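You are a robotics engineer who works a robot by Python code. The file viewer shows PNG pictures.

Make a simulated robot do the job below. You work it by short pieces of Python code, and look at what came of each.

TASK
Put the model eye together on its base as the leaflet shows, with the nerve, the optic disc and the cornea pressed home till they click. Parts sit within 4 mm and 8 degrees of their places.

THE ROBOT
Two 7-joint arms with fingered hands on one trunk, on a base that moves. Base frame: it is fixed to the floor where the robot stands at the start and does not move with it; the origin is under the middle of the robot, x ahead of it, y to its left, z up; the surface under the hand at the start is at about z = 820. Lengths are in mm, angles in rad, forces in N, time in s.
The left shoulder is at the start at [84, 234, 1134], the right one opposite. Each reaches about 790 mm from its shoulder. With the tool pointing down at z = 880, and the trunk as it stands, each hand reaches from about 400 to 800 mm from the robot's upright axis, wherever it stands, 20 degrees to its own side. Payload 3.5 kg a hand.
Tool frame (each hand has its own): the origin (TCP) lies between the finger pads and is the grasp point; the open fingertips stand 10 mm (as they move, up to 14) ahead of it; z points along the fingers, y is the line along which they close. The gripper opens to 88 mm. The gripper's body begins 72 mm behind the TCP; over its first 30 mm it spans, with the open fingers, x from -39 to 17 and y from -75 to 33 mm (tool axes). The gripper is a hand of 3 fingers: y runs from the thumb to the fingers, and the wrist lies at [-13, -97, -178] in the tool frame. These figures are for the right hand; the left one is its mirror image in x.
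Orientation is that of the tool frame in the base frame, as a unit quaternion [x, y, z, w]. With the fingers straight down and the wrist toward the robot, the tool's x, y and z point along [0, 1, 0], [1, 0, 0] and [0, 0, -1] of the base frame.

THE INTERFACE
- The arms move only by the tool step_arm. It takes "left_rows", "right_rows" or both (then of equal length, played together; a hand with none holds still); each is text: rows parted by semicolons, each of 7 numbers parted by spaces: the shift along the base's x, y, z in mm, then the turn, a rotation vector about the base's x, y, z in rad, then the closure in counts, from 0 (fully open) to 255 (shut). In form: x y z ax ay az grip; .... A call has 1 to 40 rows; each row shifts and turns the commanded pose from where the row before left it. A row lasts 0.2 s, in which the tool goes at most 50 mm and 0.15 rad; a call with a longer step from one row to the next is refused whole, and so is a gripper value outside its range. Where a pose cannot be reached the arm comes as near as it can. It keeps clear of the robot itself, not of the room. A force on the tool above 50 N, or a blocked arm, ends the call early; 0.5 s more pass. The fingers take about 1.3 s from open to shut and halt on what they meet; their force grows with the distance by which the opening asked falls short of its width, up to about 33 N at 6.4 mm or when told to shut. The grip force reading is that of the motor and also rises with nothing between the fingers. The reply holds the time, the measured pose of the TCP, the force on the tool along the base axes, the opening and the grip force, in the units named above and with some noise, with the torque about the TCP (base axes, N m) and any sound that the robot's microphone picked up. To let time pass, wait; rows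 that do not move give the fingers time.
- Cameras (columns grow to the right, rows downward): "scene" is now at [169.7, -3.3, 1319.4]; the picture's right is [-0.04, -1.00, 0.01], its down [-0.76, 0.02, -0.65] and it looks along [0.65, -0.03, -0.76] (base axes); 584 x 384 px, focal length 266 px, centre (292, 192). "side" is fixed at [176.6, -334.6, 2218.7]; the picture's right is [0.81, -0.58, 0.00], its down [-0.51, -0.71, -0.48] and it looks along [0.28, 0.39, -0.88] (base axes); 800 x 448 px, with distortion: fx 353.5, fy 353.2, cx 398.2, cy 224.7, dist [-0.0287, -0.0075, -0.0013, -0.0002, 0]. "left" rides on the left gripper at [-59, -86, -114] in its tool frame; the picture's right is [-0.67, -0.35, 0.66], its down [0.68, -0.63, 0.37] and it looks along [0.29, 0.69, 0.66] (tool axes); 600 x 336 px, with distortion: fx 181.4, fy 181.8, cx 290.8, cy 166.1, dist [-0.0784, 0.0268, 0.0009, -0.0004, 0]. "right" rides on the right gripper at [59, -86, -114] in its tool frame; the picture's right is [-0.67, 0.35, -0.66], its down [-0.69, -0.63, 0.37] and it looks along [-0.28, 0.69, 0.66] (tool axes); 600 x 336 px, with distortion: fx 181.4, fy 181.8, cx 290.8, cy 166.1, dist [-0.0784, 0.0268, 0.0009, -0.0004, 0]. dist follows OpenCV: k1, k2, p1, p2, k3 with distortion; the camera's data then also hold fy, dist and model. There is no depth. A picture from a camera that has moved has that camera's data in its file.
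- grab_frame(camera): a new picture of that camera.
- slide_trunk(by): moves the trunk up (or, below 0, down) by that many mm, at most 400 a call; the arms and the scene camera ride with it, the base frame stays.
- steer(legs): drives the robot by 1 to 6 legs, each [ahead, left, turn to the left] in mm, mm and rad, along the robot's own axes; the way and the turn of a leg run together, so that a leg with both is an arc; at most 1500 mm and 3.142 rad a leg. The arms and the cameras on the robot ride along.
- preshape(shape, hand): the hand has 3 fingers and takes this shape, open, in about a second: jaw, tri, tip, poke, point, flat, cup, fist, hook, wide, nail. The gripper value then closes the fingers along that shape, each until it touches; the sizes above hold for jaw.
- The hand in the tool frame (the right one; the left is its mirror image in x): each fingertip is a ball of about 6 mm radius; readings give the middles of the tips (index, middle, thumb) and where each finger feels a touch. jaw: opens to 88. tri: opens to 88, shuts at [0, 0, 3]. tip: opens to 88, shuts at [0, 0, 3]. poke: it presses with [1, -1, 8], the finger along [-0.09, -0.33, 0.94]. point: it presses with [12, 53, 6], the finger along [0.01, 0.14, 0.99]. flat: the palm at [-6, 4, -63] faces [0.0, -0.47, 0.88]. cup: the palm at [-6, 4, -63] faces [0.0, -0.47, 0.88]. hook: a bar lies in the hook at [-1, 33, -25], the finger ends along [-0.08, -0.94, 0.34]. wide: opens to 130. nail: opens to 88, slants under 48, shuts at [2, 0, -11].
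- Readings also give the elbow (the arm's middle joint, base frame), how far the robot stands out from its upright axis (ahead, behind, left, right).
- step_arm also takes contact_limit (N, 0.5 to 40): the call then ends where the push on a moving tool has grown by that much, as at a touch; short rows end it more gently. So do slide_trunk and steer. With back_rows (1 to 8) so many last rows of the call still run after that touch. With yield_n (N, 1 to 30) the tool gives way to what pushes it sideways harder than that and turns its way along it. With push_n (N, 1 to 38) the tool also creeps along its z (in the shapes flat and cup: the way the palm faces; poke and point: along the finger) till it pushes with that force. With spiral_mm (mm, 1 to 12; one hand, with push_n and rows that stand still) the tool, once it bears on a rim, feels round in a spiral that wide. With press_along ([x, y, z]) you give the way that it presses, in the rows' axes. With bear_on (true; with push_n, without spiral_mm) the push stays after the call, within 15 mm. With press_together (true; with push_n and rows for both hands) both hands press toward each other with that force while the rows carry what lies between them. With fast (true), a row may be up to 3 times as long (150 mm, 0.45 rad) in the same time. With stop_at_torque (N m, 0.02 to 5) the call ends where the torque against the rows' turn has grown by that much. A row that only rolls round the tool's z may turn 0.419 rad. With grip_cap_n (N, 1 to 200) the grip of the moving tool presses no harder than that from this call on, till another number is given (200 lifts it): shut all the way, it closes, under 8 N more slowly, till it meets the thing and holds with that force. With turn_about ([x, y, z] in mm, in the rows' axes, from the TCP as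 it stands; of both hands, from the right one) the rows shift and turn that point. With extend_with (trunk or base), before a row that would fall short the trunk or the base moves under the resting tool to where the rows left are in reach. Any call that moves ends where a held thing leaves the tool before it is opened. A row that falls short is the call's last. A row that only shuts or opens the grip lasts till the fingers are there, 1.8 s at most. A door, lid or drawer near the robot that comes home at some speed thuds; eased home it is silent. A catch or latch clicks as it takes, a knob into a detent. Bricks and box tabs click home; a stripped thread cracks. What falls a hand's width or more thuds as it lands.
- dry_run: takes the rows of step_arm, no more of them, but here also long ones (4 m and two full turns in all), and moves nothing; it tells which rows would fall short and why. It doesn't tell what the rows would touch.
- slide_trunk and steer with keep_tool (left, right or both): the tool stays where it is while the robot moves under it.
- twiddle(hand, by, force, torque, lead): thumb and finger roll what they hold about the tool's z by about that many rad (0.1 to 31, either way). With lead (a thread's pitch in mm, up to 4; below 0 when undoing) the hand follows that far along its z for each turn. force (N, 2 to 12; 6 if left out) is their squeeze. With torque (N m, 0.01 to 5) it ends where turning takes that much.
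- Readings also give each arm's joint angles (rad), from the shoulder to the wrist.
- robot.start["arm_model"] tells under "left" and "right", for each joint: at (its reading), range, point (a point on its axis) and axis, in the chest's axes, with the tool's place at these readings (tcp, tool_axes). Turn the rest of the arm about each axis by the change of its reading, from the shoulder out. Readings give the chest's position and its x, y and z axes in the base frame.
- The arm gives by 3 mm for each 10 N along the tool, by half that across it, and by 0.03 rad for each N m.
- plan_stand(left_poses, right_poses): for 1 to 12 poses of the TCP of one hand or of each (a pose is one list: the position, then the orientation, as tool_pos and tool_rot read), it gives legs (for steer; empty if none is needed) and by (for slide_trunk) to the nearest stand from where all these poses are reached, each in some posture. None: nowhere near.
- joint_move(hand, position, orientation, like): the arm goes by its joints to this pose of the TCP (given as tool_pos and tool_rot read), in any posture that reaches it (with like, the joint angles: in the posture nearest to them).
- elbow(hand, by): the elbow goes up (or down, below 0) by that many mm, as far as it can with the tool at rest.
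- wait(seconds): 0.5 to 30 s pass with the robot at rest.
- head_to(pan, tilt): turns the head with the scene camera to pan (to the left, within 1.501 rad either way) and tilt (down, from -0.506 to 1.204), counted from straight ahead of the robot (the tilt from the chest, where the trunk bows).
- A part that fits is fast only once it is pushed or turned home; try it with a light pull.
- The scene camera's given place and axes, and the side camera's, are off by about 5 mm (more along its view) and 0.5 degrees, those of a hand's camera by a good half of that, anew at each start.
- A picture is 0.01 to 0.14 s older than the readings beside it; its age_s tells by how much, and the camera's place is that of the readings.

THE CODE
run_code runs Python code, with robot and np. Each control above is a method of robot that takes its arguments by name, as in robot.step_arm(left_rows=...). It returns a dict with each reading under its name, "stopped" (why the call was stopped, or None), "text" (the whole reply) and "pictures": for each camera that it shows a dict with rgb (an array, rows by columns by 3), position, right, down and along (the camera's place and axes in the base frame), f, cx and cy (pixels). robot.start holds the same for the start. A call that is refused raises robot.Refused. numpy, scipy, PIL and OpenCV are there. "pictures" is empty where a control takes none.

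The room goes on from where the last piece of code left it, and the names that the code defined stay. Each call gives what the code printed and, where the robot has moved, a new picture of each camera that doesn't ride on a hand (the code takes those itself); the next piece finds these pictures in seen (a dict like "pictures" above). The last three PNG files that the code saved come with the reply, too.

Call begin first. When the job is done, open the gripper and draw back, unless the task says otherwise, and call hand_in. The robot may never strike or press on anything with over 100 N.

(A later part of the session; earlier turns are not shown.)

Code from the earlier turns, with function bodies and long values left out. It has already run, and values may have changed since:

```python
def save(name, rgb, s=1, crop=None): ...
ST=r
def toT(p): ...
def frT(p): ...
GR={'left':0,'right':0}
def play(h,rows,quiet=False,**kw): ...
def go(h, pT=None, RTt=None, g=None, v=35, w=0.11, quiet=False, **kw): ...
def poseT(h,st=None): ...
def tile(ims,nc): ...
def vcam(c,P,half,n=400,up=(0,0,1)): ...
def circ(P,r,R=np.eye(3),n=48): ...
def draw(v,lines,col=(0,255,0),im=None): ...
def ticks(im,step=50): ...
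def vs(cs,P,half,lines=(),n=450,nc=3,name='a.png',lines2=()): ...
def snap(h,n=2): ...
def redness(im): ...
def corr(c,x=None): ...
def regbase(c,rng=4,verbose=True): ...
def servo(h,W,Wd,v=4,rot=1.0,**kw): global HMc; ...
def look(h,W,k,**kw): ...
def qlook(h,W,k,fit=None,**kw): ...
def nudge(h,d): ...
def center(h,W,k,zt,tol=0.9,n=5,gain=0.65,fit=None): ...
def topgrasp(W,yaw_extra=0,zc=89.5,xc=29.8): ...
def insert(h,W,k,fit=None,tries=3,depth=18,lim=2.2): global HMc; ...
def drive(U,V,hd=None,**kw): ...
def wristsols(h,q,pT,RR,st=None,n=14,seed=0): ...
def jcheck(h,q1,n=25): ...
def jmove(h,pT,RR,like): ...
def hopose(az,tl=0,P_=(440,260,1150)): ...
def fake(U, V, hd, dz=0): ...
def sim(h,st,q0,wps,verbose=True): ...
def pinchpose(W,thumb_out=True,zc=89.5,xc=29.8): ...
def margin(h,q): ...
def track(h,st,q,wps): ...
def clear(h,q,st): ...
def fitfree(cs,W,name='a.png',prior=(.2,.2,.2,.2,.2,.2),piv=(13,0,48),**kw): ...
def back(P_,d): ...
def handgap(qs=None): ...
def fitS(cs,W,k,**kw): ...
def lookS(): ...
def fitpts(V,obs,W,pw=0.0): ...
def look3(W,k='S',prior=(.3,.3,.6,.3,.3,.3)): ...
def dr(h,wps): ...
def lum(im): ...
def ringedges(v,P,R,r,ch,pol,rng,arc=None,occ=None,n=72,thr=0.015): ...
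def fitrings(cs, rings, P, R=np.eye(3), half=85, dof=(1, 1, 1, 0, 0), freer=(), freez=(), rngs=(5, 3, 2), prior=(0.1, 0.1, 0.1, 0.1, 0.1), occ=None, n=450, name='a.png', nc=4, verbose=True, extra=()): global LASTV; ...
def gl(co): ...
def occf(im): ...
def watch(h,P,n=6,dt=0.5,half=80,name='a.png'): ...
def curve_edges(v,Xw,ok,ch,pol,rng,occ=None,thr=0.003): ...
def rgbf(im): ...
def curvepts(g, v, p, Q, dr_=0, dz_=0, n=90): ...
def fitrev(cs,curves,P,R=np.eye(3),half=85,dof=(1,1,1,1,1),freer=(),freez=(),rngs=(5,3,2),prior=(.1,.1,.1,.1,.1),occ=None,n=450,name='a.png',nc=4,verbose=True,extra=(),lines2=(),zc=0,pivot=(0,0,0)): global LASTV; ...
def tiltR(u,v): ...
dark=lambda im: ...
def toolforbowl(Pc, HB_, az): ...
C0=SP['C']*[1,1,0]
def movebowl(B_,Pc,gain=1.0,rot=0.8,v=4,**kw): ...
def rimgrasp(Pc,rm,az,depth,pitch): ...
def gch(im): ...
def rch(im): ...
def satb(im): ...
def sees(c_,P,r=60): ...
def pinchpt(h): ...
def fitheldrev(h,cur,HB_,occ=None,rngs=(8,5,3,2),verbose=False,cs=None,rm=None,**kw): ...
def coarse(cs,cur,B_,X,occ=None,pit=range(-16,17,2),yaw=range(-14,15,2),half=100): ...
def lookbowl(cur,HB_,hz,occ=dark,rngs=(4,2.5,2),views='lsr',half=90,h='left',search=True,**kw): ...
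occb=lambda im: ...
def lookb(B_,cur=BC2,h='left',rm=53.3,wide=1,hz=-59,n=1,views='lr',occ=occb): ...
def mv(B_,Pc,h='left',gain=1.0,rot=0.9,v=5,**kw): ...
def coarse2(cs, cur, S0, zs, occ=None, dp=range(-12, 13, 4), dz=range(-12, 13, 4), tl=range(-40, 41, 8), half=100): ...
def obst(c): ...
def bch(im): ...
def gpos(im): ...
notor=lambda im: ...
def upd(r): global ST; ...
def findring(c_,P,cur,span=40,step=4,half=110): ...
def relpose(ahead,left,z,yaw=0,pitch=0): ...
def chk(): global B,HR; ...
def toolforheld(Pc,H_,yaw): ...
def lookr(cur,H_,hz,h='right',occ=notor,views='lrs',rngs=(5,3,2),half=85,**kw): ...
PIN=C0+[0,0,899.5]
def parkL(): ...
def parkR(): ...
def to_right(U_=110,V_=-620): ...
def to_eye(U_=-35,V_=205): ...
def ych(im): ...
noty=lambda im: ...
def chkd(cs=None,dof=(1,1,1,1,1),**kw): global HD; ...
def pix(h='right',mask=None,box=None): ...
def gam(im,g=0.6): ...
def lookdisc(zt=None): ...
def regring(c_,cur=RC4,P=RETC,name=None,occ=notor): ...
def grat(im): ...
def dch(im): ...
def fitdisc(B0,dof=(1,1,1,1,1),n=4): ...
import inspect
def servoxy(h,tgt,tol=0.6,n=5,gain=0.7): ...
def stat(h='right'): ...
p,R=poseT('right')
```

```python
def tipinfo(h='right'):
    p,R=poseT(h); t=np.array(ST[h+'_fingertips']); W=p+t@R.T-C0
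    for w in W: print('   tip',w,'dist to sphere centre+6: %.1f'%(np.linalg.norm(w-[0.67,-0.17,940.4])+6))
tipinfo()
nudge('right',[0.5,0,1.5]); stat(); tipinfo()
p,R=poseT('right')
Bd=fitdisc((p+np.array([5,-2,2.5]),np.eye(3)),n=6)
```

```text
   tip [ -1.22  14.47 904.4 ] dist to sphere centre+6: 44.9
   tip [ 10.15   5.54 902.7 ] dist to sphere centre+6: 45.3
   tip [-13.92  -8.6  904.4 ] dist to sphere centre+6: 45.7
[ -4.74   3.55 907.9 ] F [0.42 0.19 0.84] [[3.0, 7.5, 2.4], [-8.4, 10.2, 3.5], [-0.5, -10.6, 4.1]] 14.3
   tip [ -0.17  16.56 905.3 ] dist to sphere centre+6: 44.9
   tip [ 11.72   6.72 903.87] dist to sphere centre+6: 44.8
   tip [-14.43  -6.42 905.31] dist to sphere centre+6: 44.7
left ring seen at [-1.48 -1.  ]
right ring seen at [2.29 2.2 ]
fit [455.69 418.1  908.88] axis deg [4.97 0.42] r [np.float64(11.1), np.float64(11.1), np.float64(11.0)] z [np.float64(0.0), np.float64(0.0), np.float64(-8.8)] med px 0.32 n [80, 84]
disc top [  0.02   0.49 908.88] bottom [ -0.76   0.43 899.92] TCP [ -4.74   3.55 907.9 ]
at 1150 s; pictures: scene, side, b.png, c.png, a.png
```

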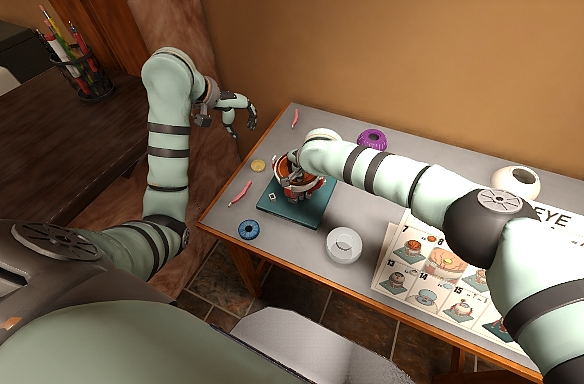

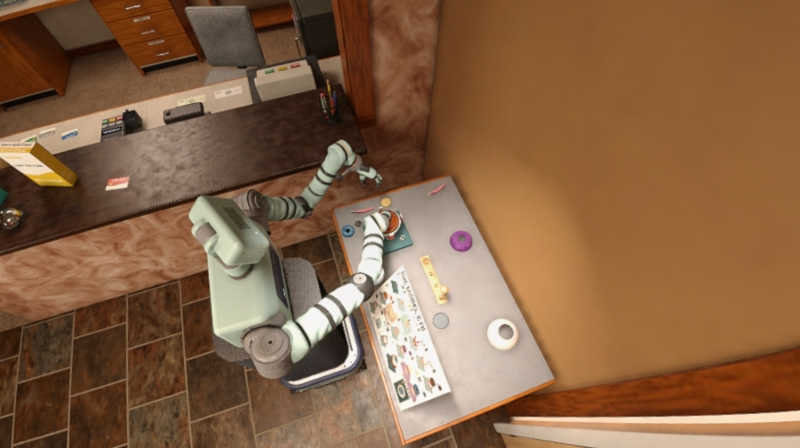

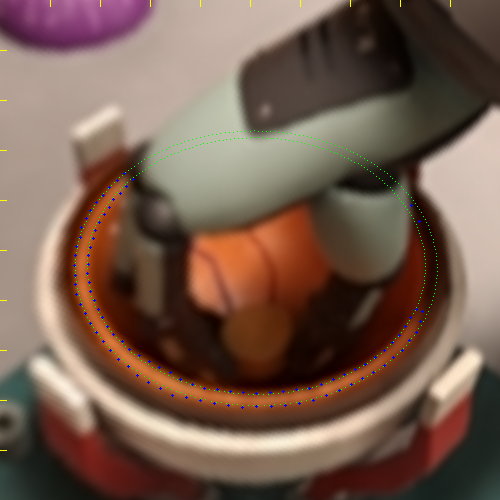

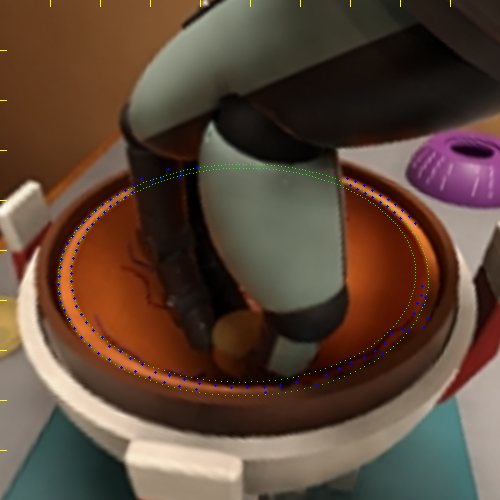

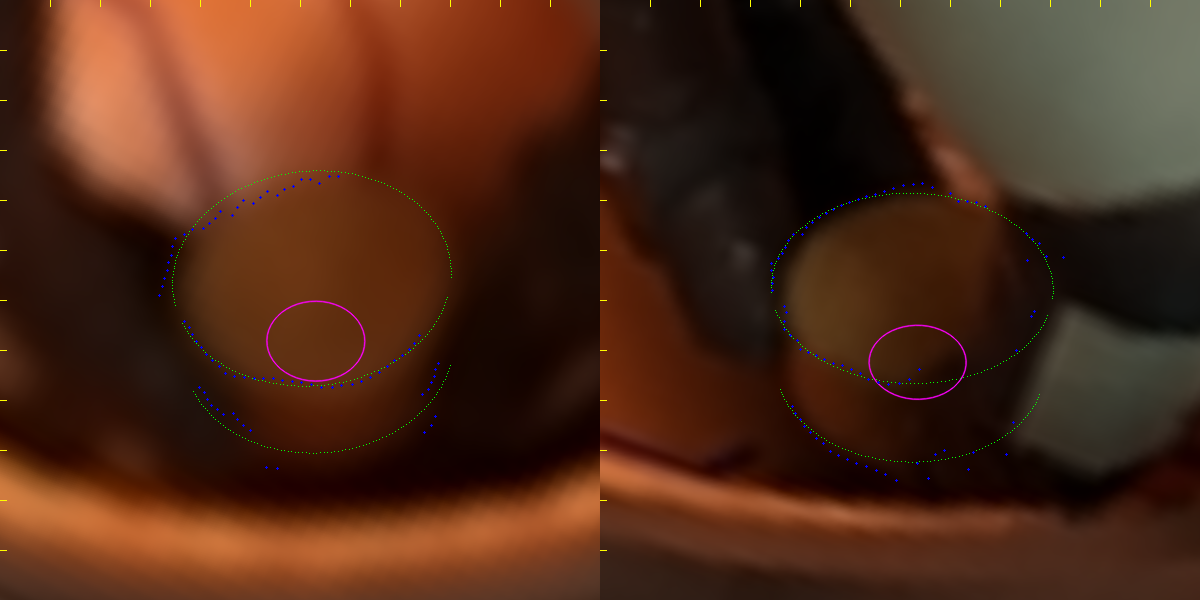

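```python
for i in range(2):
    nudge('right',[0,0,1.5]); stat(); print(ST['right_fingertips'])
p,R=poseT('right')
Bd=fitdisc((p+np.array([4.5,-2.5,2]),np.eye(3)),n=6)
```

```text
[ -6.05   3.06 909.7 ] F [ 0.42  0.13 -0.22] [[3.4, 7.8, 2.4], [-7.3, 10.3, 2.8], [-2.4, -9.7, 2.0]] 15.3
[[5.6, 12.6, 2.6], [-9.8, 13.6, 4.0], [0.2, -13.9, 2.6]]
[ -6.01   2.55 909.6 ] F [-0.22  0.5  -0.03] [[3.0, 8.7, 1.7], [-8.0, 9.6, 2.6], [-2.2, -8.6, 1.2]] 15.3
[[5.6, 12.6, 2.6], [-9.8, 13.6, 4.0], [0.2, -13.9, 2.6]]
left ring seen at [-1.21 -0.81]
right ring seen at [2.61 1.29]
fit [454.23 417.35 912.35] axis deg [7.4  3.07] r [np.float64(11.1), np.float64(11.1), np.float64(11.0)] z [np.float64(0.0), np.float64(0.0), np.float64(-8.8)] med px 0.37 n [70, 98]
disc top [ -1.44  -0.25 912.35] bottom [ -2.61  -0.73 903.43] TCP [ -6.01   2.55 909.6 ]
at 1152 s; pictures: scene, side, b.png, c.png, a.png
```

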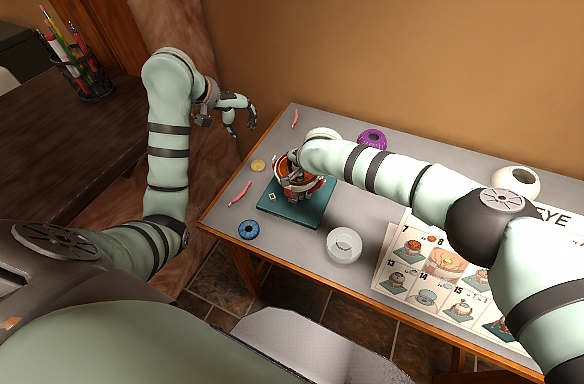

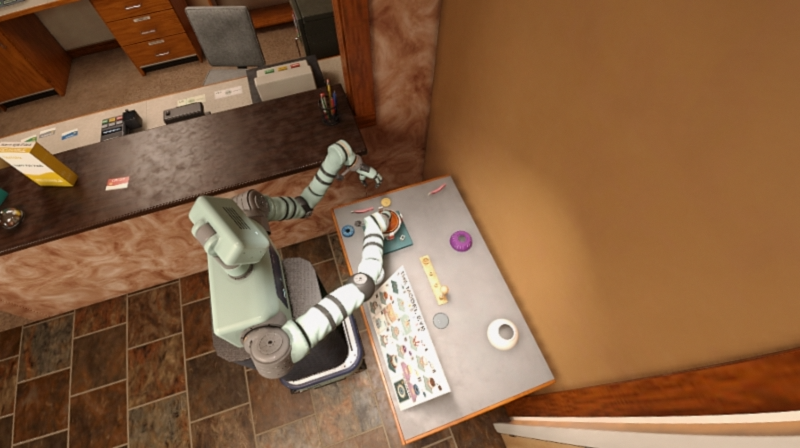

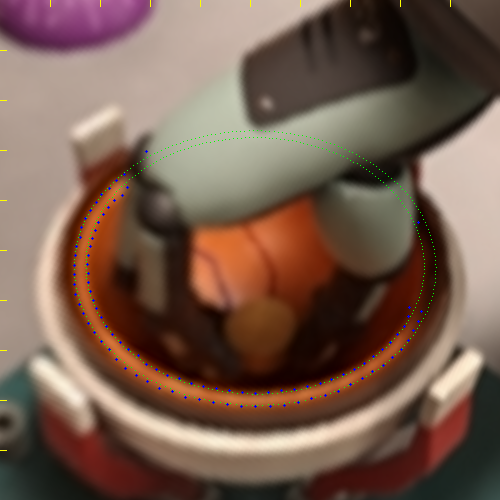

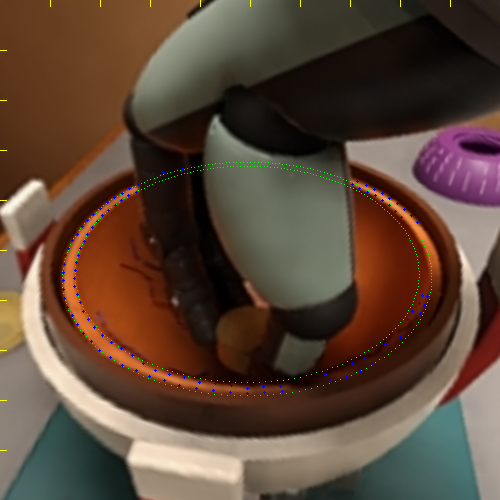

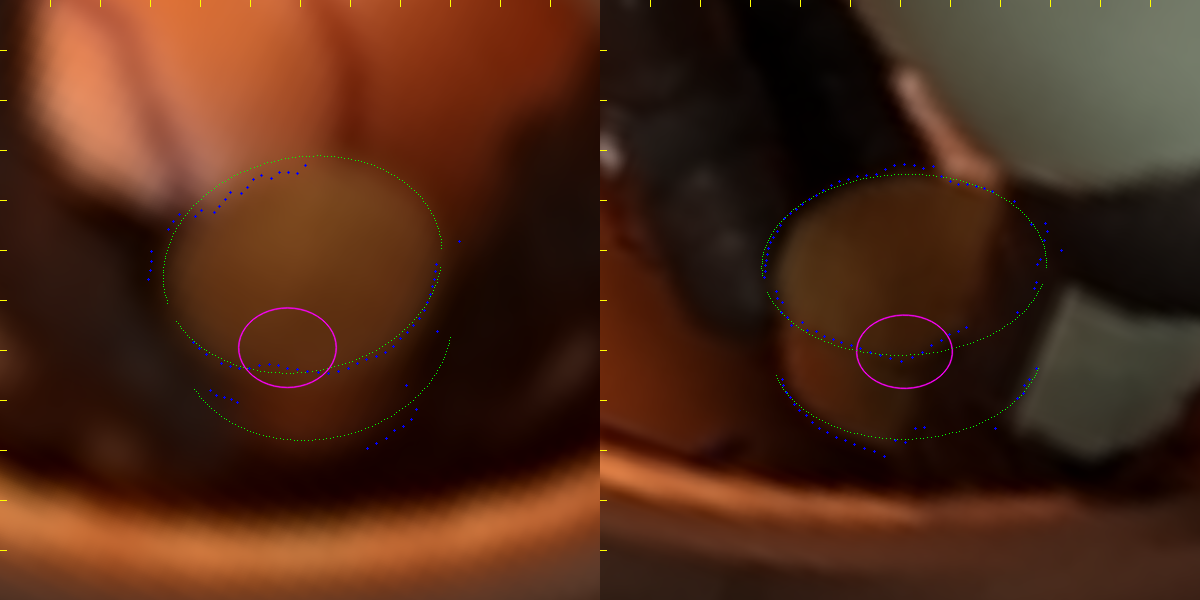

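```python
nudge('right',[1.2,0,-1.2]); stat()
servoxy('right',C0+[-3.9,2.8,0],tol=0.7,gain=0.5,n=4); stat()
p,R=poseT('right')
Bd=fitdisc((p+np.array([4.5,-2.5,2]),tiltR(4,2) if False else np.eye(3)),n=6)
```

```text
[ -4.55   4.33 908.9 ] F [ 0.08 -0.28 -0.59] [[3.8, 8.0, 2.3], [-8.0, 9.2, 3.2], [-1.9, -10.5, 2.9]] 15.3
   [ -3.87   3.08 910.8 ]
[ -3.87   3.08 910.8 ] F [-0.44  0.21 -0.18] [[2.7, 8.3, 1.6], [-8.0, 9.6, 3.5], [-2.1, -10.1, 1.7]] 15.3
left ring seen at [-1.16 -0.77]
right ring seen at [3.26 2.99]
fit [456.   416.49 911.65] axis deg [5.91 3.76] r [np.float64(11.1), np.float64(11.1), np.float64(11.0)] z [np.float64(0.0), np.float64(0.0), np.float64(-8.8)] med px 0.36 n [53, 102]
disc top [  0.33  -1.12 911.65] bottom [ -0.6   -1.71 902.71] TCP [ -3.87   3.08 910.8 ]
at 1153 s; pictures: scene, side, b.png, c.png, a.png
```

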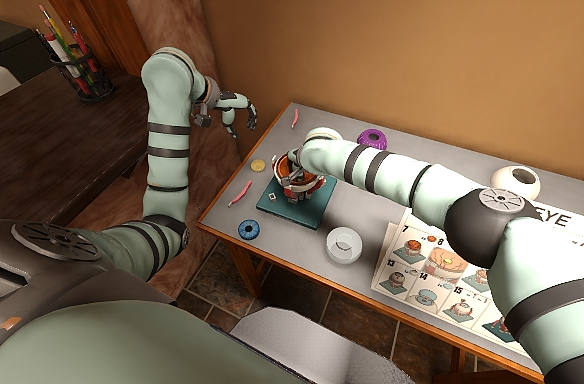

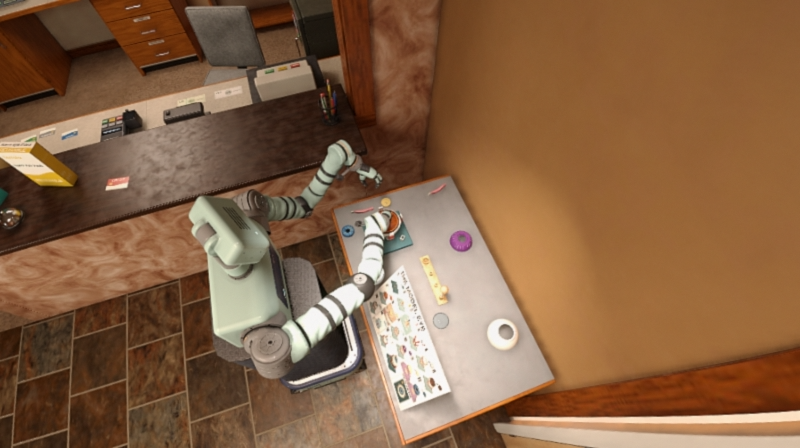

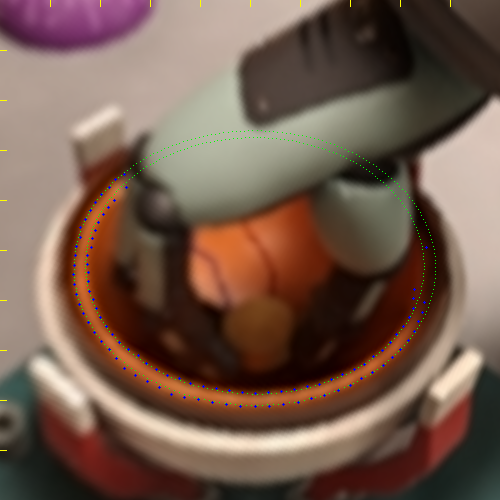

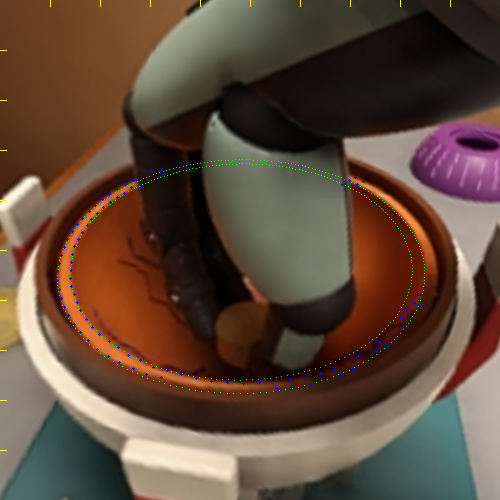

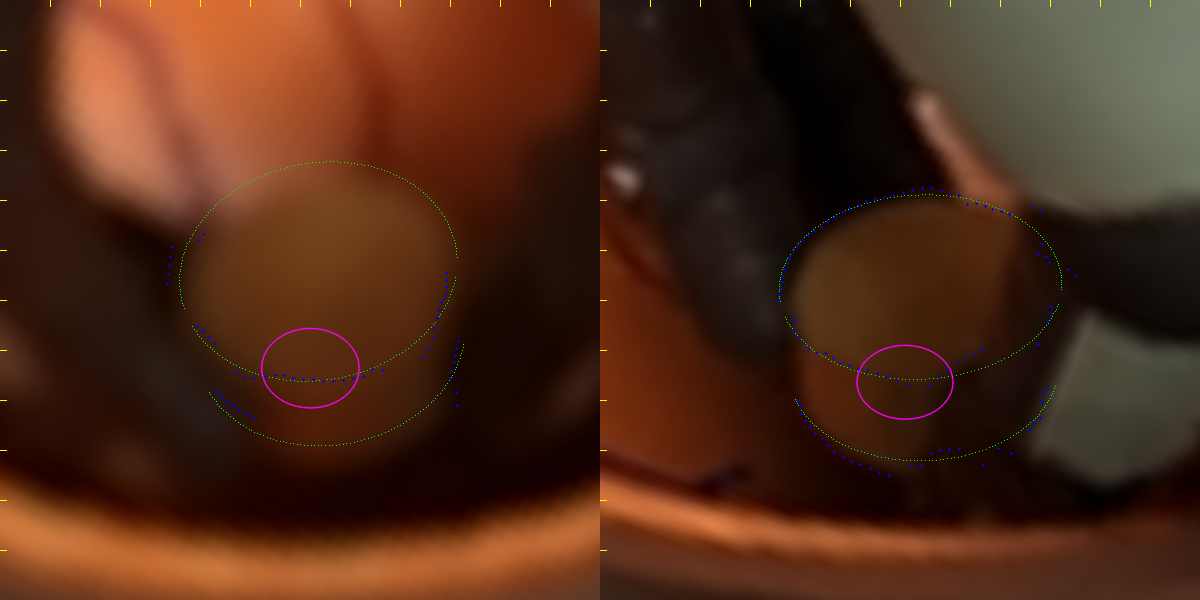

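```python
nudge('right',[0.3,0.9,-1.2]); stat()
nudge('right',[0,0,-1.0]); stat()
p,R=poseT('right')
Bd=fitdisc((C0+np.array([0,0,909.5]),np.eye(3)),dof=(1,1,1,0,0),n=6)
```

```text
[ -4.64   2.85 907.  ] F [ 0.05 -0.14  0.15] [[3.1, 8.4, 1.6], [-8.1, 9.8, 2.7], [-2.0, -9.9, 2.0]] 15.3
[ -4.27   2.33 908.2 ] F [ 0.33 -0.41  0.13] [[3.2, 7.5, 2.0], [-8.8, 9.4, 3.1], [-1.4, -11.6, 2.5]] 15.3
left ring seen at [-1.28 -0.84]
right ring seen at [3.2  1.83]
fit [454.34 416.74 910.51] axis deg [0. 0.] r [np.float64(11.1), np.float64(11.1), np.float64(11.0)] z [np.float64(0.0), np.float64(0.0), np.float64(-8.8)] med px 0.37 n [51, 75]
disc top [ -1.34  -0.86 910.51] bottom [ -1.34  -0.86 901.51] TCP [ -4.27   2.33 908.2 ]
at 1154 s; pictures: scene, side, b.png, c.png, a.png
```

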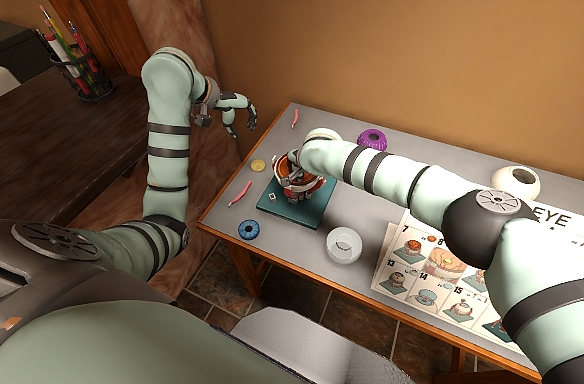

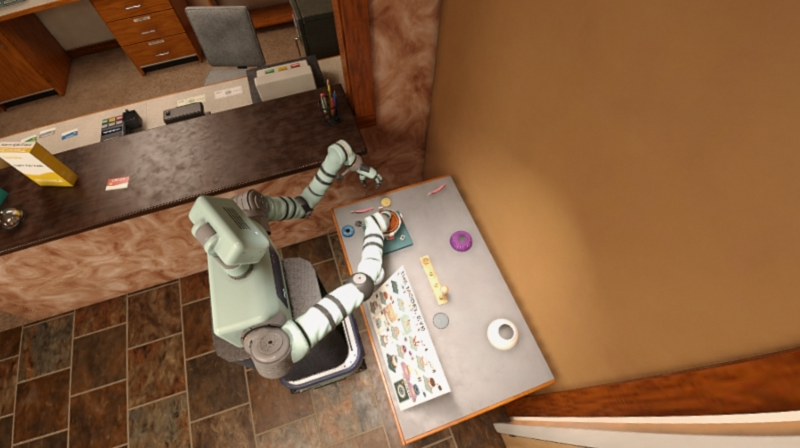

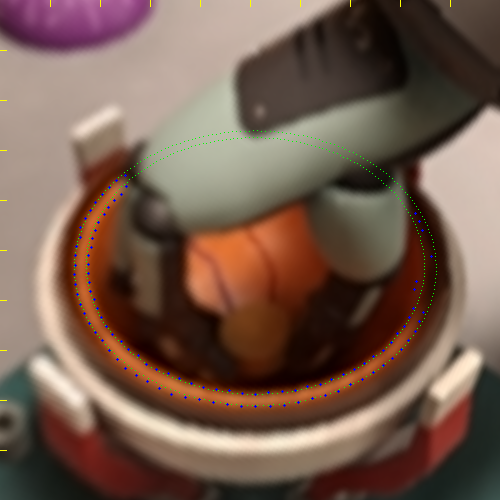

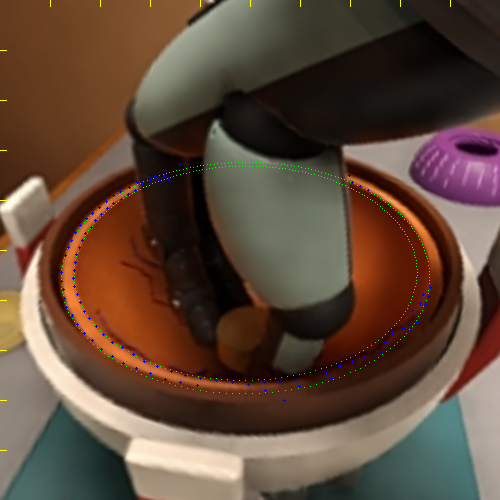

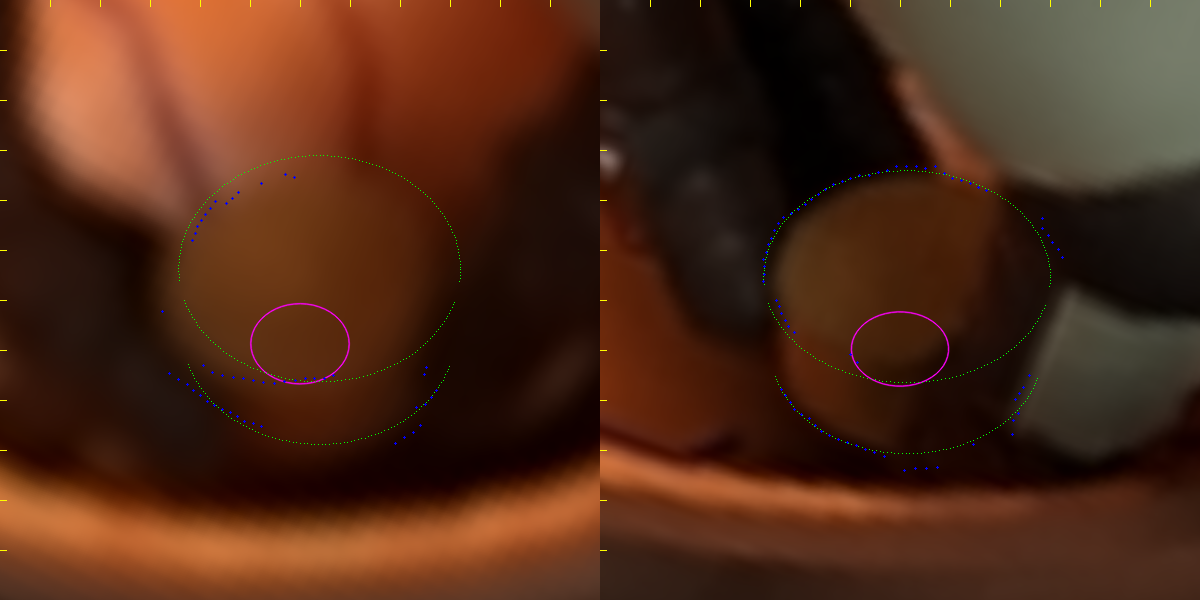

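```python
r=play('right',[list(frT([0,0.4,0.3]))+[0,0,0,240],[0]*6+[215],[0]*6+[205],[0]*6+[197],[0]*6+[197],[0]*6+[197]],quiet=True); stat(); print(GR,ST['right_fingertips'])
p,R=poseT('right')
Bd=fitdisc((C0+np.array([0,0,906]),np.eye(3)),dof=(1,1,1,1,1),n=6)
```

```text
[ -4.13   3.62 909.  ] F [0.73 0.22 0.66] [[7.9, 13.7, 9.9], None, [3.2, -18.2, 9.0]] 19.3
{'left': 170, 'right': 197} [[5.3, 12.7, 3.5], [-8.3, 14.8, 4.2], [0.7, -16.5, 2.0]]
left ring seen at [-1.34 -0.75]
right ring seen at [3.25 2.35]
fit [456.09 418.26 908.94] axis deg [2.68 1.68] r [np.float64(11.1), np.float64(11.1), np.float64(11.0)] z [np.float64(0.0), np.float64(0.0), np.float64(-8.8)] med px 0.42 n [77, 102]
disc top [  0.42   0.65 908.94] bottom [ -0.     0.39 899.95] TCP [ -4.13   3.62 909.  ]
at 1156 s; pictures: scene, side, b.png, c.png, a.png
```

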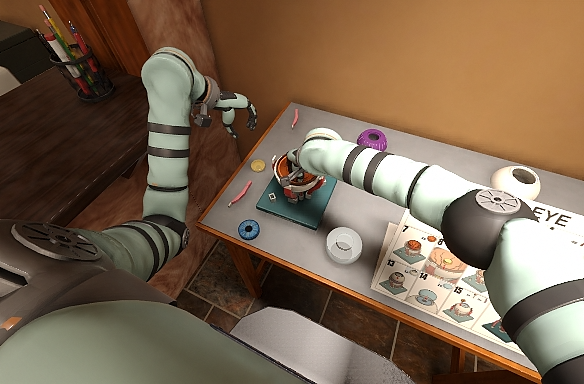

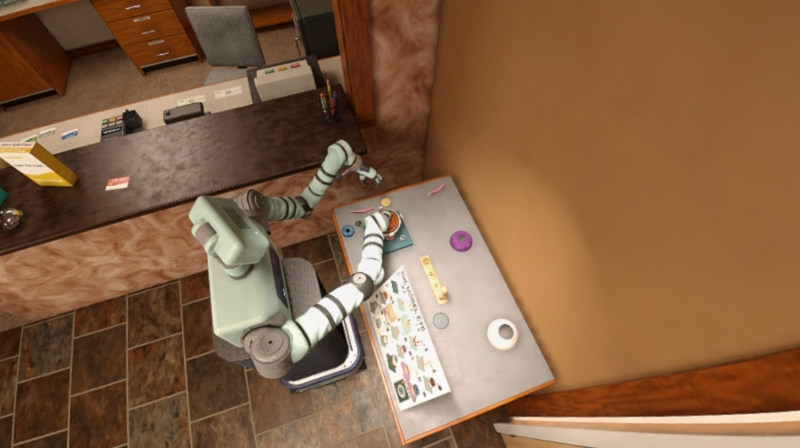

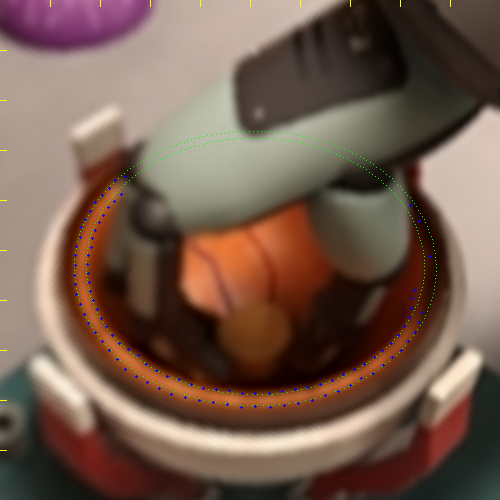

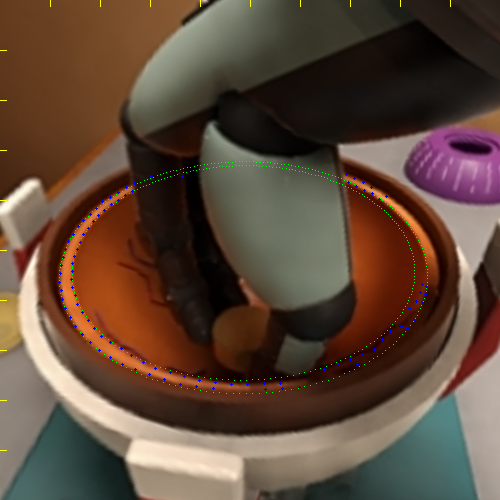

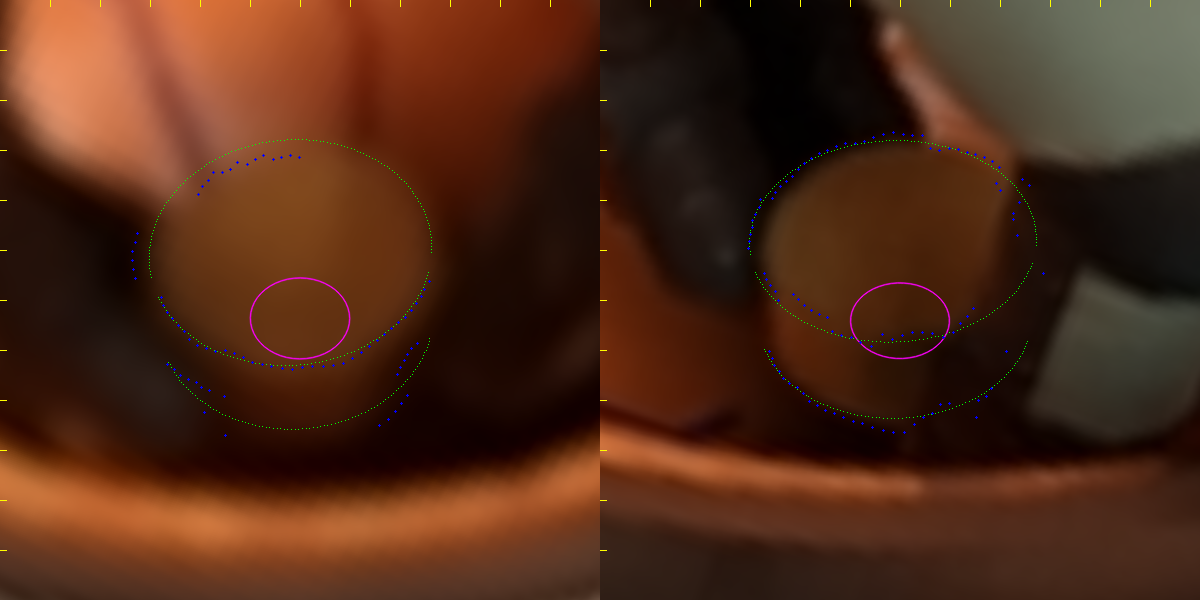

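```python
r=play('right',[list(frT([0,0,1.5]))+[0,0,0,190],list(frT([0,0,1.5]))+[0,0,0,178],[0]*6+[175],[0]*6+[175]],quiet=True); stat()
go('right',poseT('right')[0]+[0,0,22],v=5,quiet=True); stat()
upd(robot.wait(seconds=0.5))
Bd=fitdisc((C0+np.array([0,0,908]),np.eye(3)),dof=(1,1,1,1,1),n=6)
```

```text
[ -3.33   3.03 911.  ] F [ 0.02 -0.12  2.43] None 26.6
[ -3.96   3.05 934.2 ] F [ 0.32 -0.01  0.  ] None 27.4
left ring seen at [-0.4  -0.06]
right ring seen at [2.07 1.76]
fit [455.11 417.32 907.35] axis deg [-5.97  5.2 ] r [np.float64(11.1), np.float64(11.1), np.float64(11.0)] z [np.float64(0.0), np.float64(0.0), np.float64(-8.8)] med px 0.27 n [63, 75]
disc top [ -0.57  -0.28 907.35] bottom [  0.37  -1.1  898.44] TCP [ -3.96   3.05 934.1 ]
at 1160 s; pictures: scene, side, b.png, c.png, a.png
```

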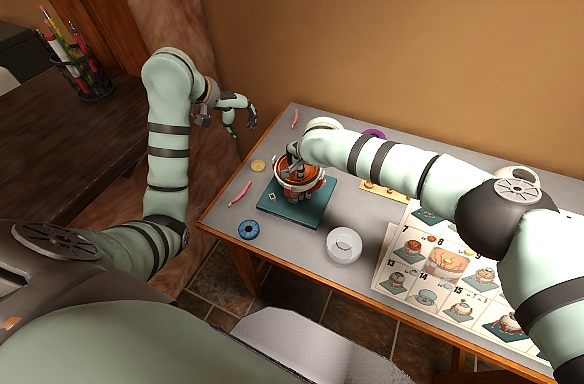

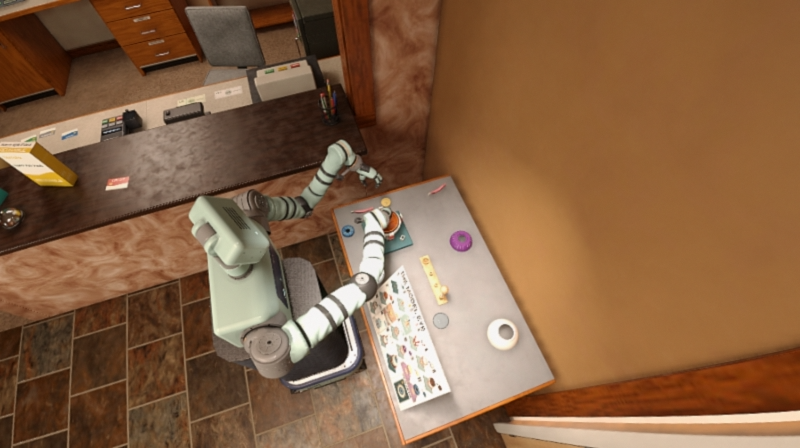

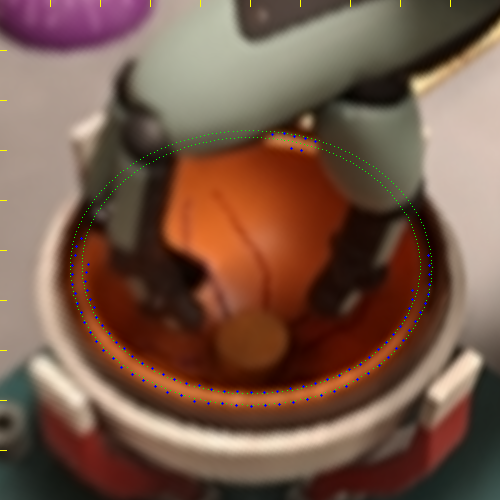

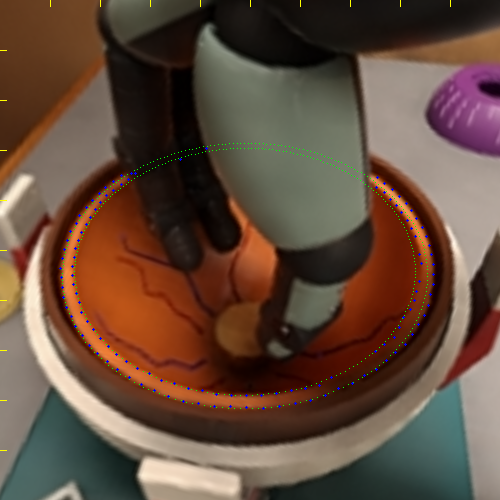

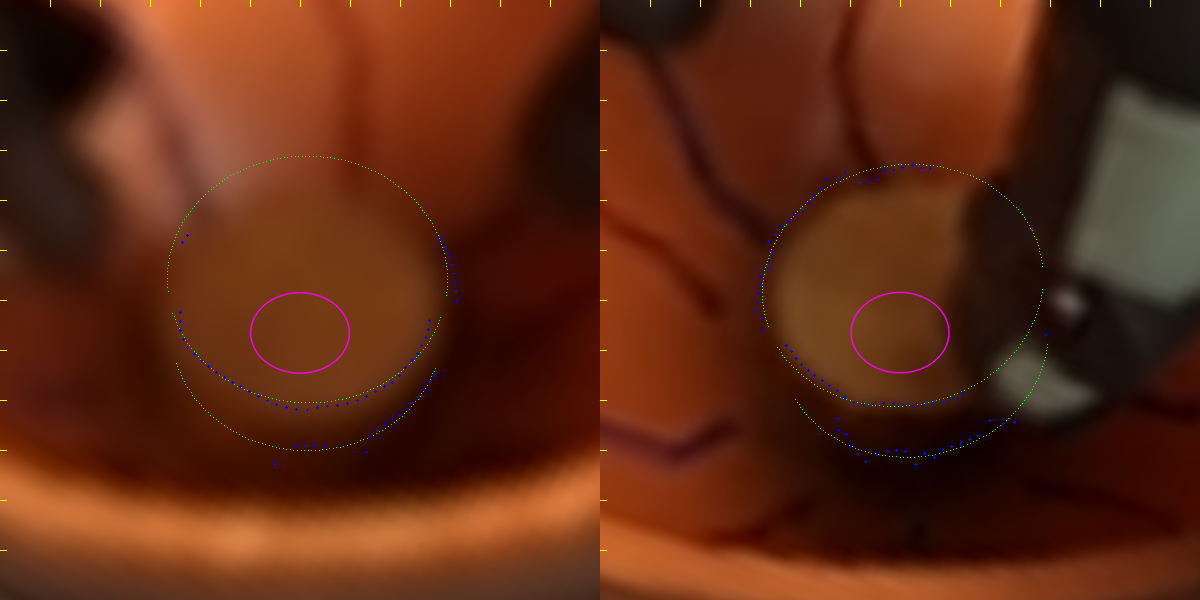

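```python
def fitdtop(z0=905,n=6,dof=(1,1,1,0,0),hands=('left','right')):
    cs=[regring(snap(h,n)) for h in hands]
    cur=[dict(r=10.3,ch=grat,pol=1,thr=0.001)]
    B_=fitrev(cs,cur,C0+[0,0,z0],np.eye(3),dof=dof,rngs=(3,2,1.5),half=24,n=600,zc=0,prior=(.05,.05,.05,.1,.1),lines2=[circ(PIN,4)],freer=[0])
    print('disc top',B_[0]-C0); return B_,cs
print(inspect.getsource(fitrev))
Bd,cs=fitdtop()
```

```text
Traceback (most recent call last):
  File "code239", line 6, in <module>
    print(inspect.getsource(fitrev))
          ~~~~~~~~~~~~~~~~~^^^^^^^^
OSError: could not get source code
at 1160 s; pictures: none, as the robot has not moved
```

```python
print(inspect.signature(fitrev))
Bd,cs=fitdtop()
```

```text
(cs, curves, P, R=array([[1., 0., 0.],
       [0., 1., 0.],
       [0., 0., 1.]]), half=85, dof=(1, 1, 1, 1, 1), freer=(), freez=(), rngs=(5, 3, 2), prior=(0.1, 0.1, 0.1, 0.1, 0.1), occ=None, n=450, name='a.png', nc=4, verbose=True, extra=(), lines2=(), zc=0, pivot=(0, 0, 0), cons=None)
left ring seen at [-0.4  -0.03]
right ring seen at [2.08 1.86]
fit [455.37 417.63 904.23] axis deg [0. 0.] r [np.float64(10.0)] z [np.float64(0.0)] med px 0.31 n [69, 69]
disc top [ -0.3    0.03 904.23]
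at 1160 s; pictures: a.png
```

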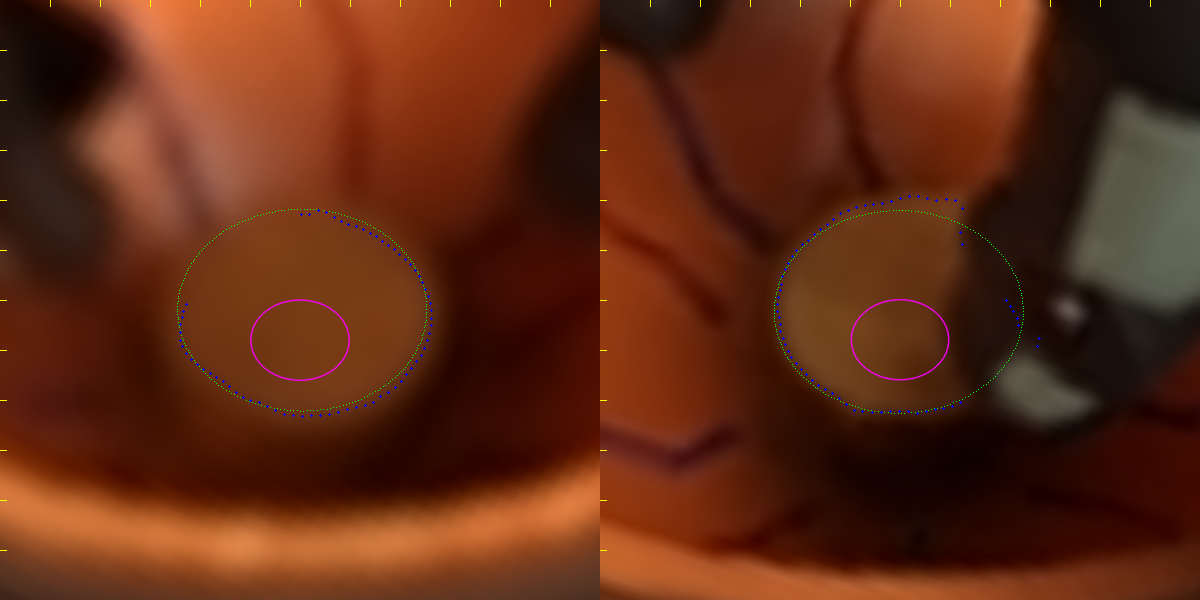

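```python
go('right',C0+[-2,2,985],v=12,quiet=True); stat()
upd(robot.preshape(shape='poke',hand='right')); GR['right']=0
print(ST['right_fingertips'],ST['right_opening'],ST['right_shape'])
c=snap('left',3); rc=snap('right',3)
V=vs([c,rc],C0+[0,0,970],110,lines=[circ(C0+[0,0,904.2],10)],n=600)
```

```text
[ -1.22   1.87 983.3 ] F [0.48 0.14 0.  ] None 27.4
[[0.9, 4.8, 3.8], [-8.3, -3.0, -34.6], [9.8, 1.0, -32.4]] 0.1 poke
at 1163 s; pictures: scene, side, a.png
```

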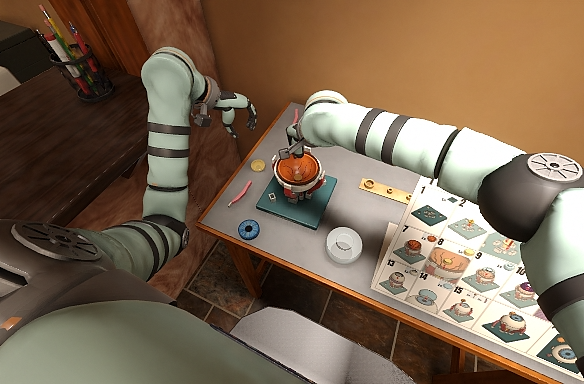

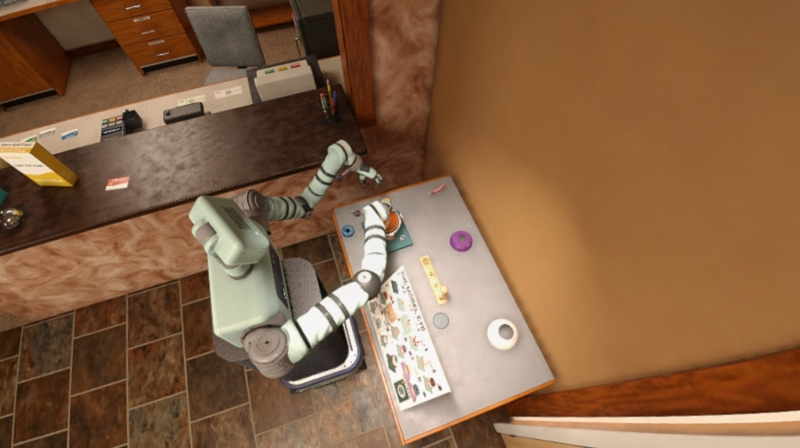

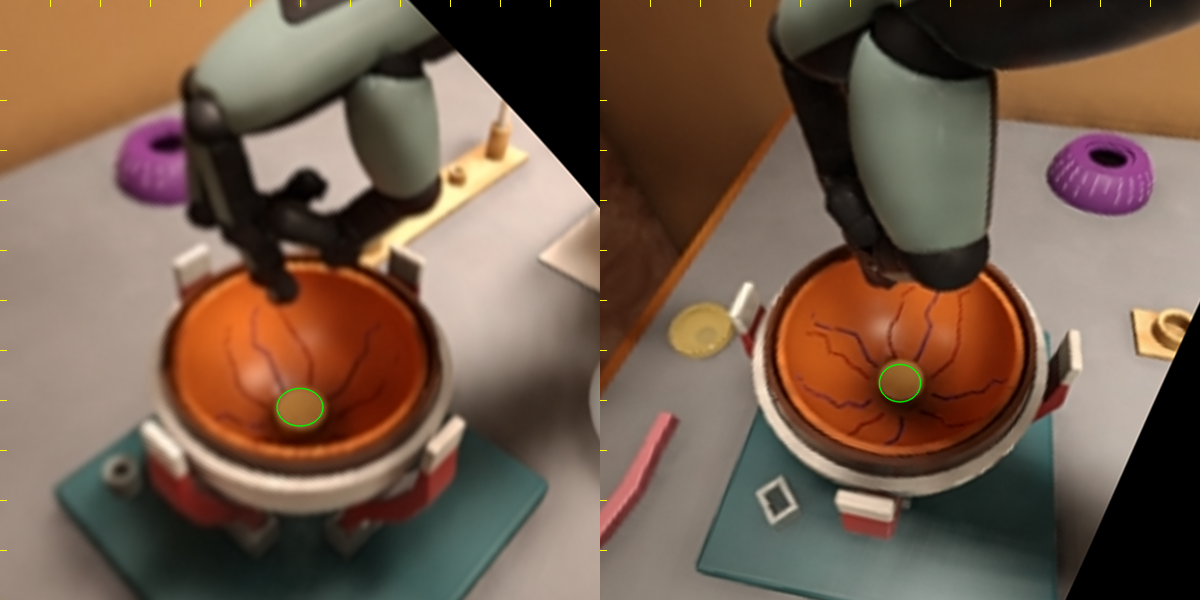

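```python
go('right',C0+[-4.2,-2.8,940],v=10,quiet=True); stat()
go('right',C0+[-4.2,-2.8,921],v=5,quiet=True,contact_limit=4); stat()
c=regring(snap('left',3)); rc=regring(snap('right',3))
p,R=poseT('right'); t=p+R@np.array(ST['right_fingertips'][0]); print(t-C0)
V=vs([c,rc],C0+[0,0,925],65,lines=[circ(C0+[0,0,904.2],10),np.array([C0+[0,0,904.2],C0+[0,0,930]])],lines2=[circ(t,6)],n=600)
```

```text
[ -3.34  -2.61 940.9 ] F [ 0.19  0.06 -0.5 ] None 0.1
[ -6.19  -3.55 919.7 ] F [ 0.23  1.   -1.  ] None 0.1
left ring seen at [-0.54 -0.17]
right ring seen at [2.51 1.93]
[ -8.34  -2.76 917.6 ]
at 1166 s; pictures: scene, side, a.png
```

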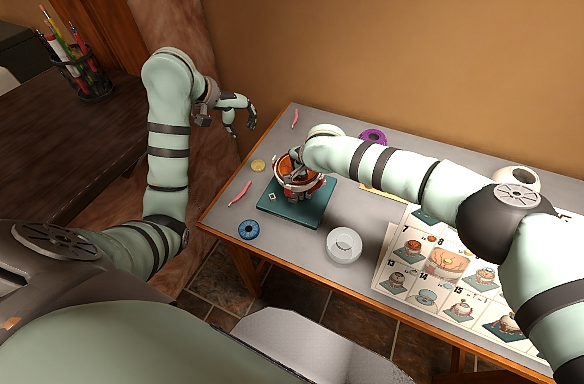

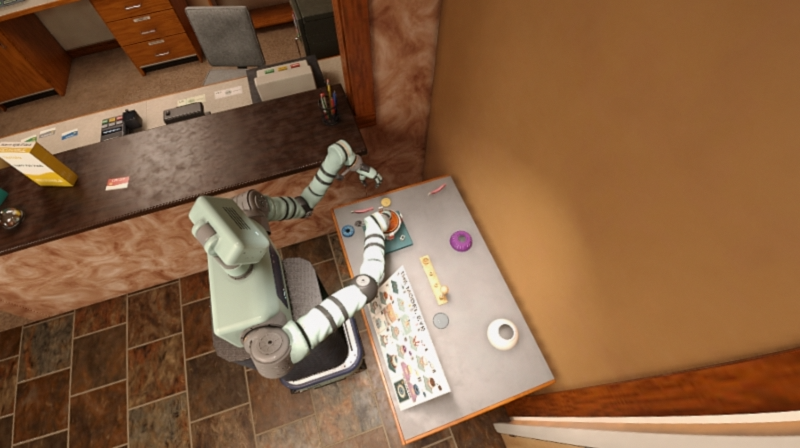

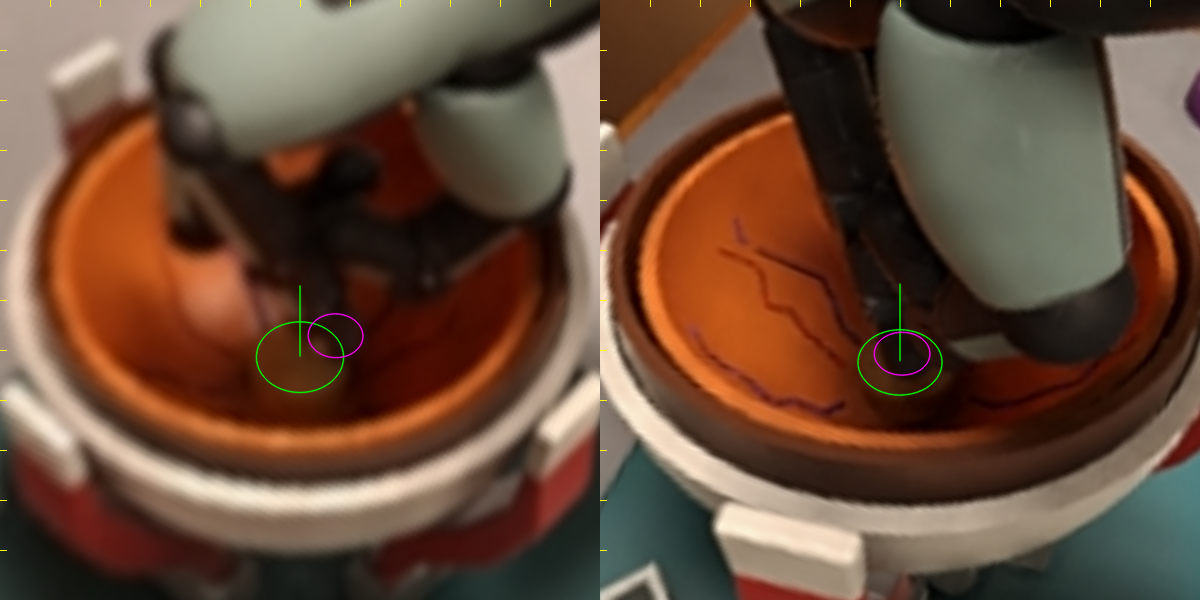

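```python
print(ST['right_fingertips'],GR)
nudge('right',[6.5,3.2,0]); stat()
def looktip():
    c=regring(snap('left',3)); rc=regring(snap('right',3))
    p,R=poseT('right'); t=p+R@np.array(ST['right_fingertips'][0]); print('tip',t-C0,ST['right_fingertips'][0])
    V=[vcam(corr(c_),C0+[0,0,912],35,600) for c_ in (c,rc)]
    save('a.png',tile([ticks(draw(v,[circ(t,6)],(255,0,255),draw(v,[circ(C0+[0,0,904.2],10),np.array([C0+[0,0,904.2],C0+[0,0,930]])],im=gam(v['rgb'])))) for v in V],2))
looktip()
```

```text
[[2.1, -0.9, 2.1], [-8.0, -3.3, -38.9], [5.2, -2.4, -33.6]] {'left': 170, 'right': 0}
[  0.31  -0.49 918.4 ] F [-0.01  0.32 -0.08] None 0.1
left ring seen at [-0.51 -0.28]
right ring seen at [2.5  1.03]
tip [ -1.84   0.3  916.3 ] [2.1, -0.9, 2.1]
at 1167 s; pictures: scene, side, a.png
```

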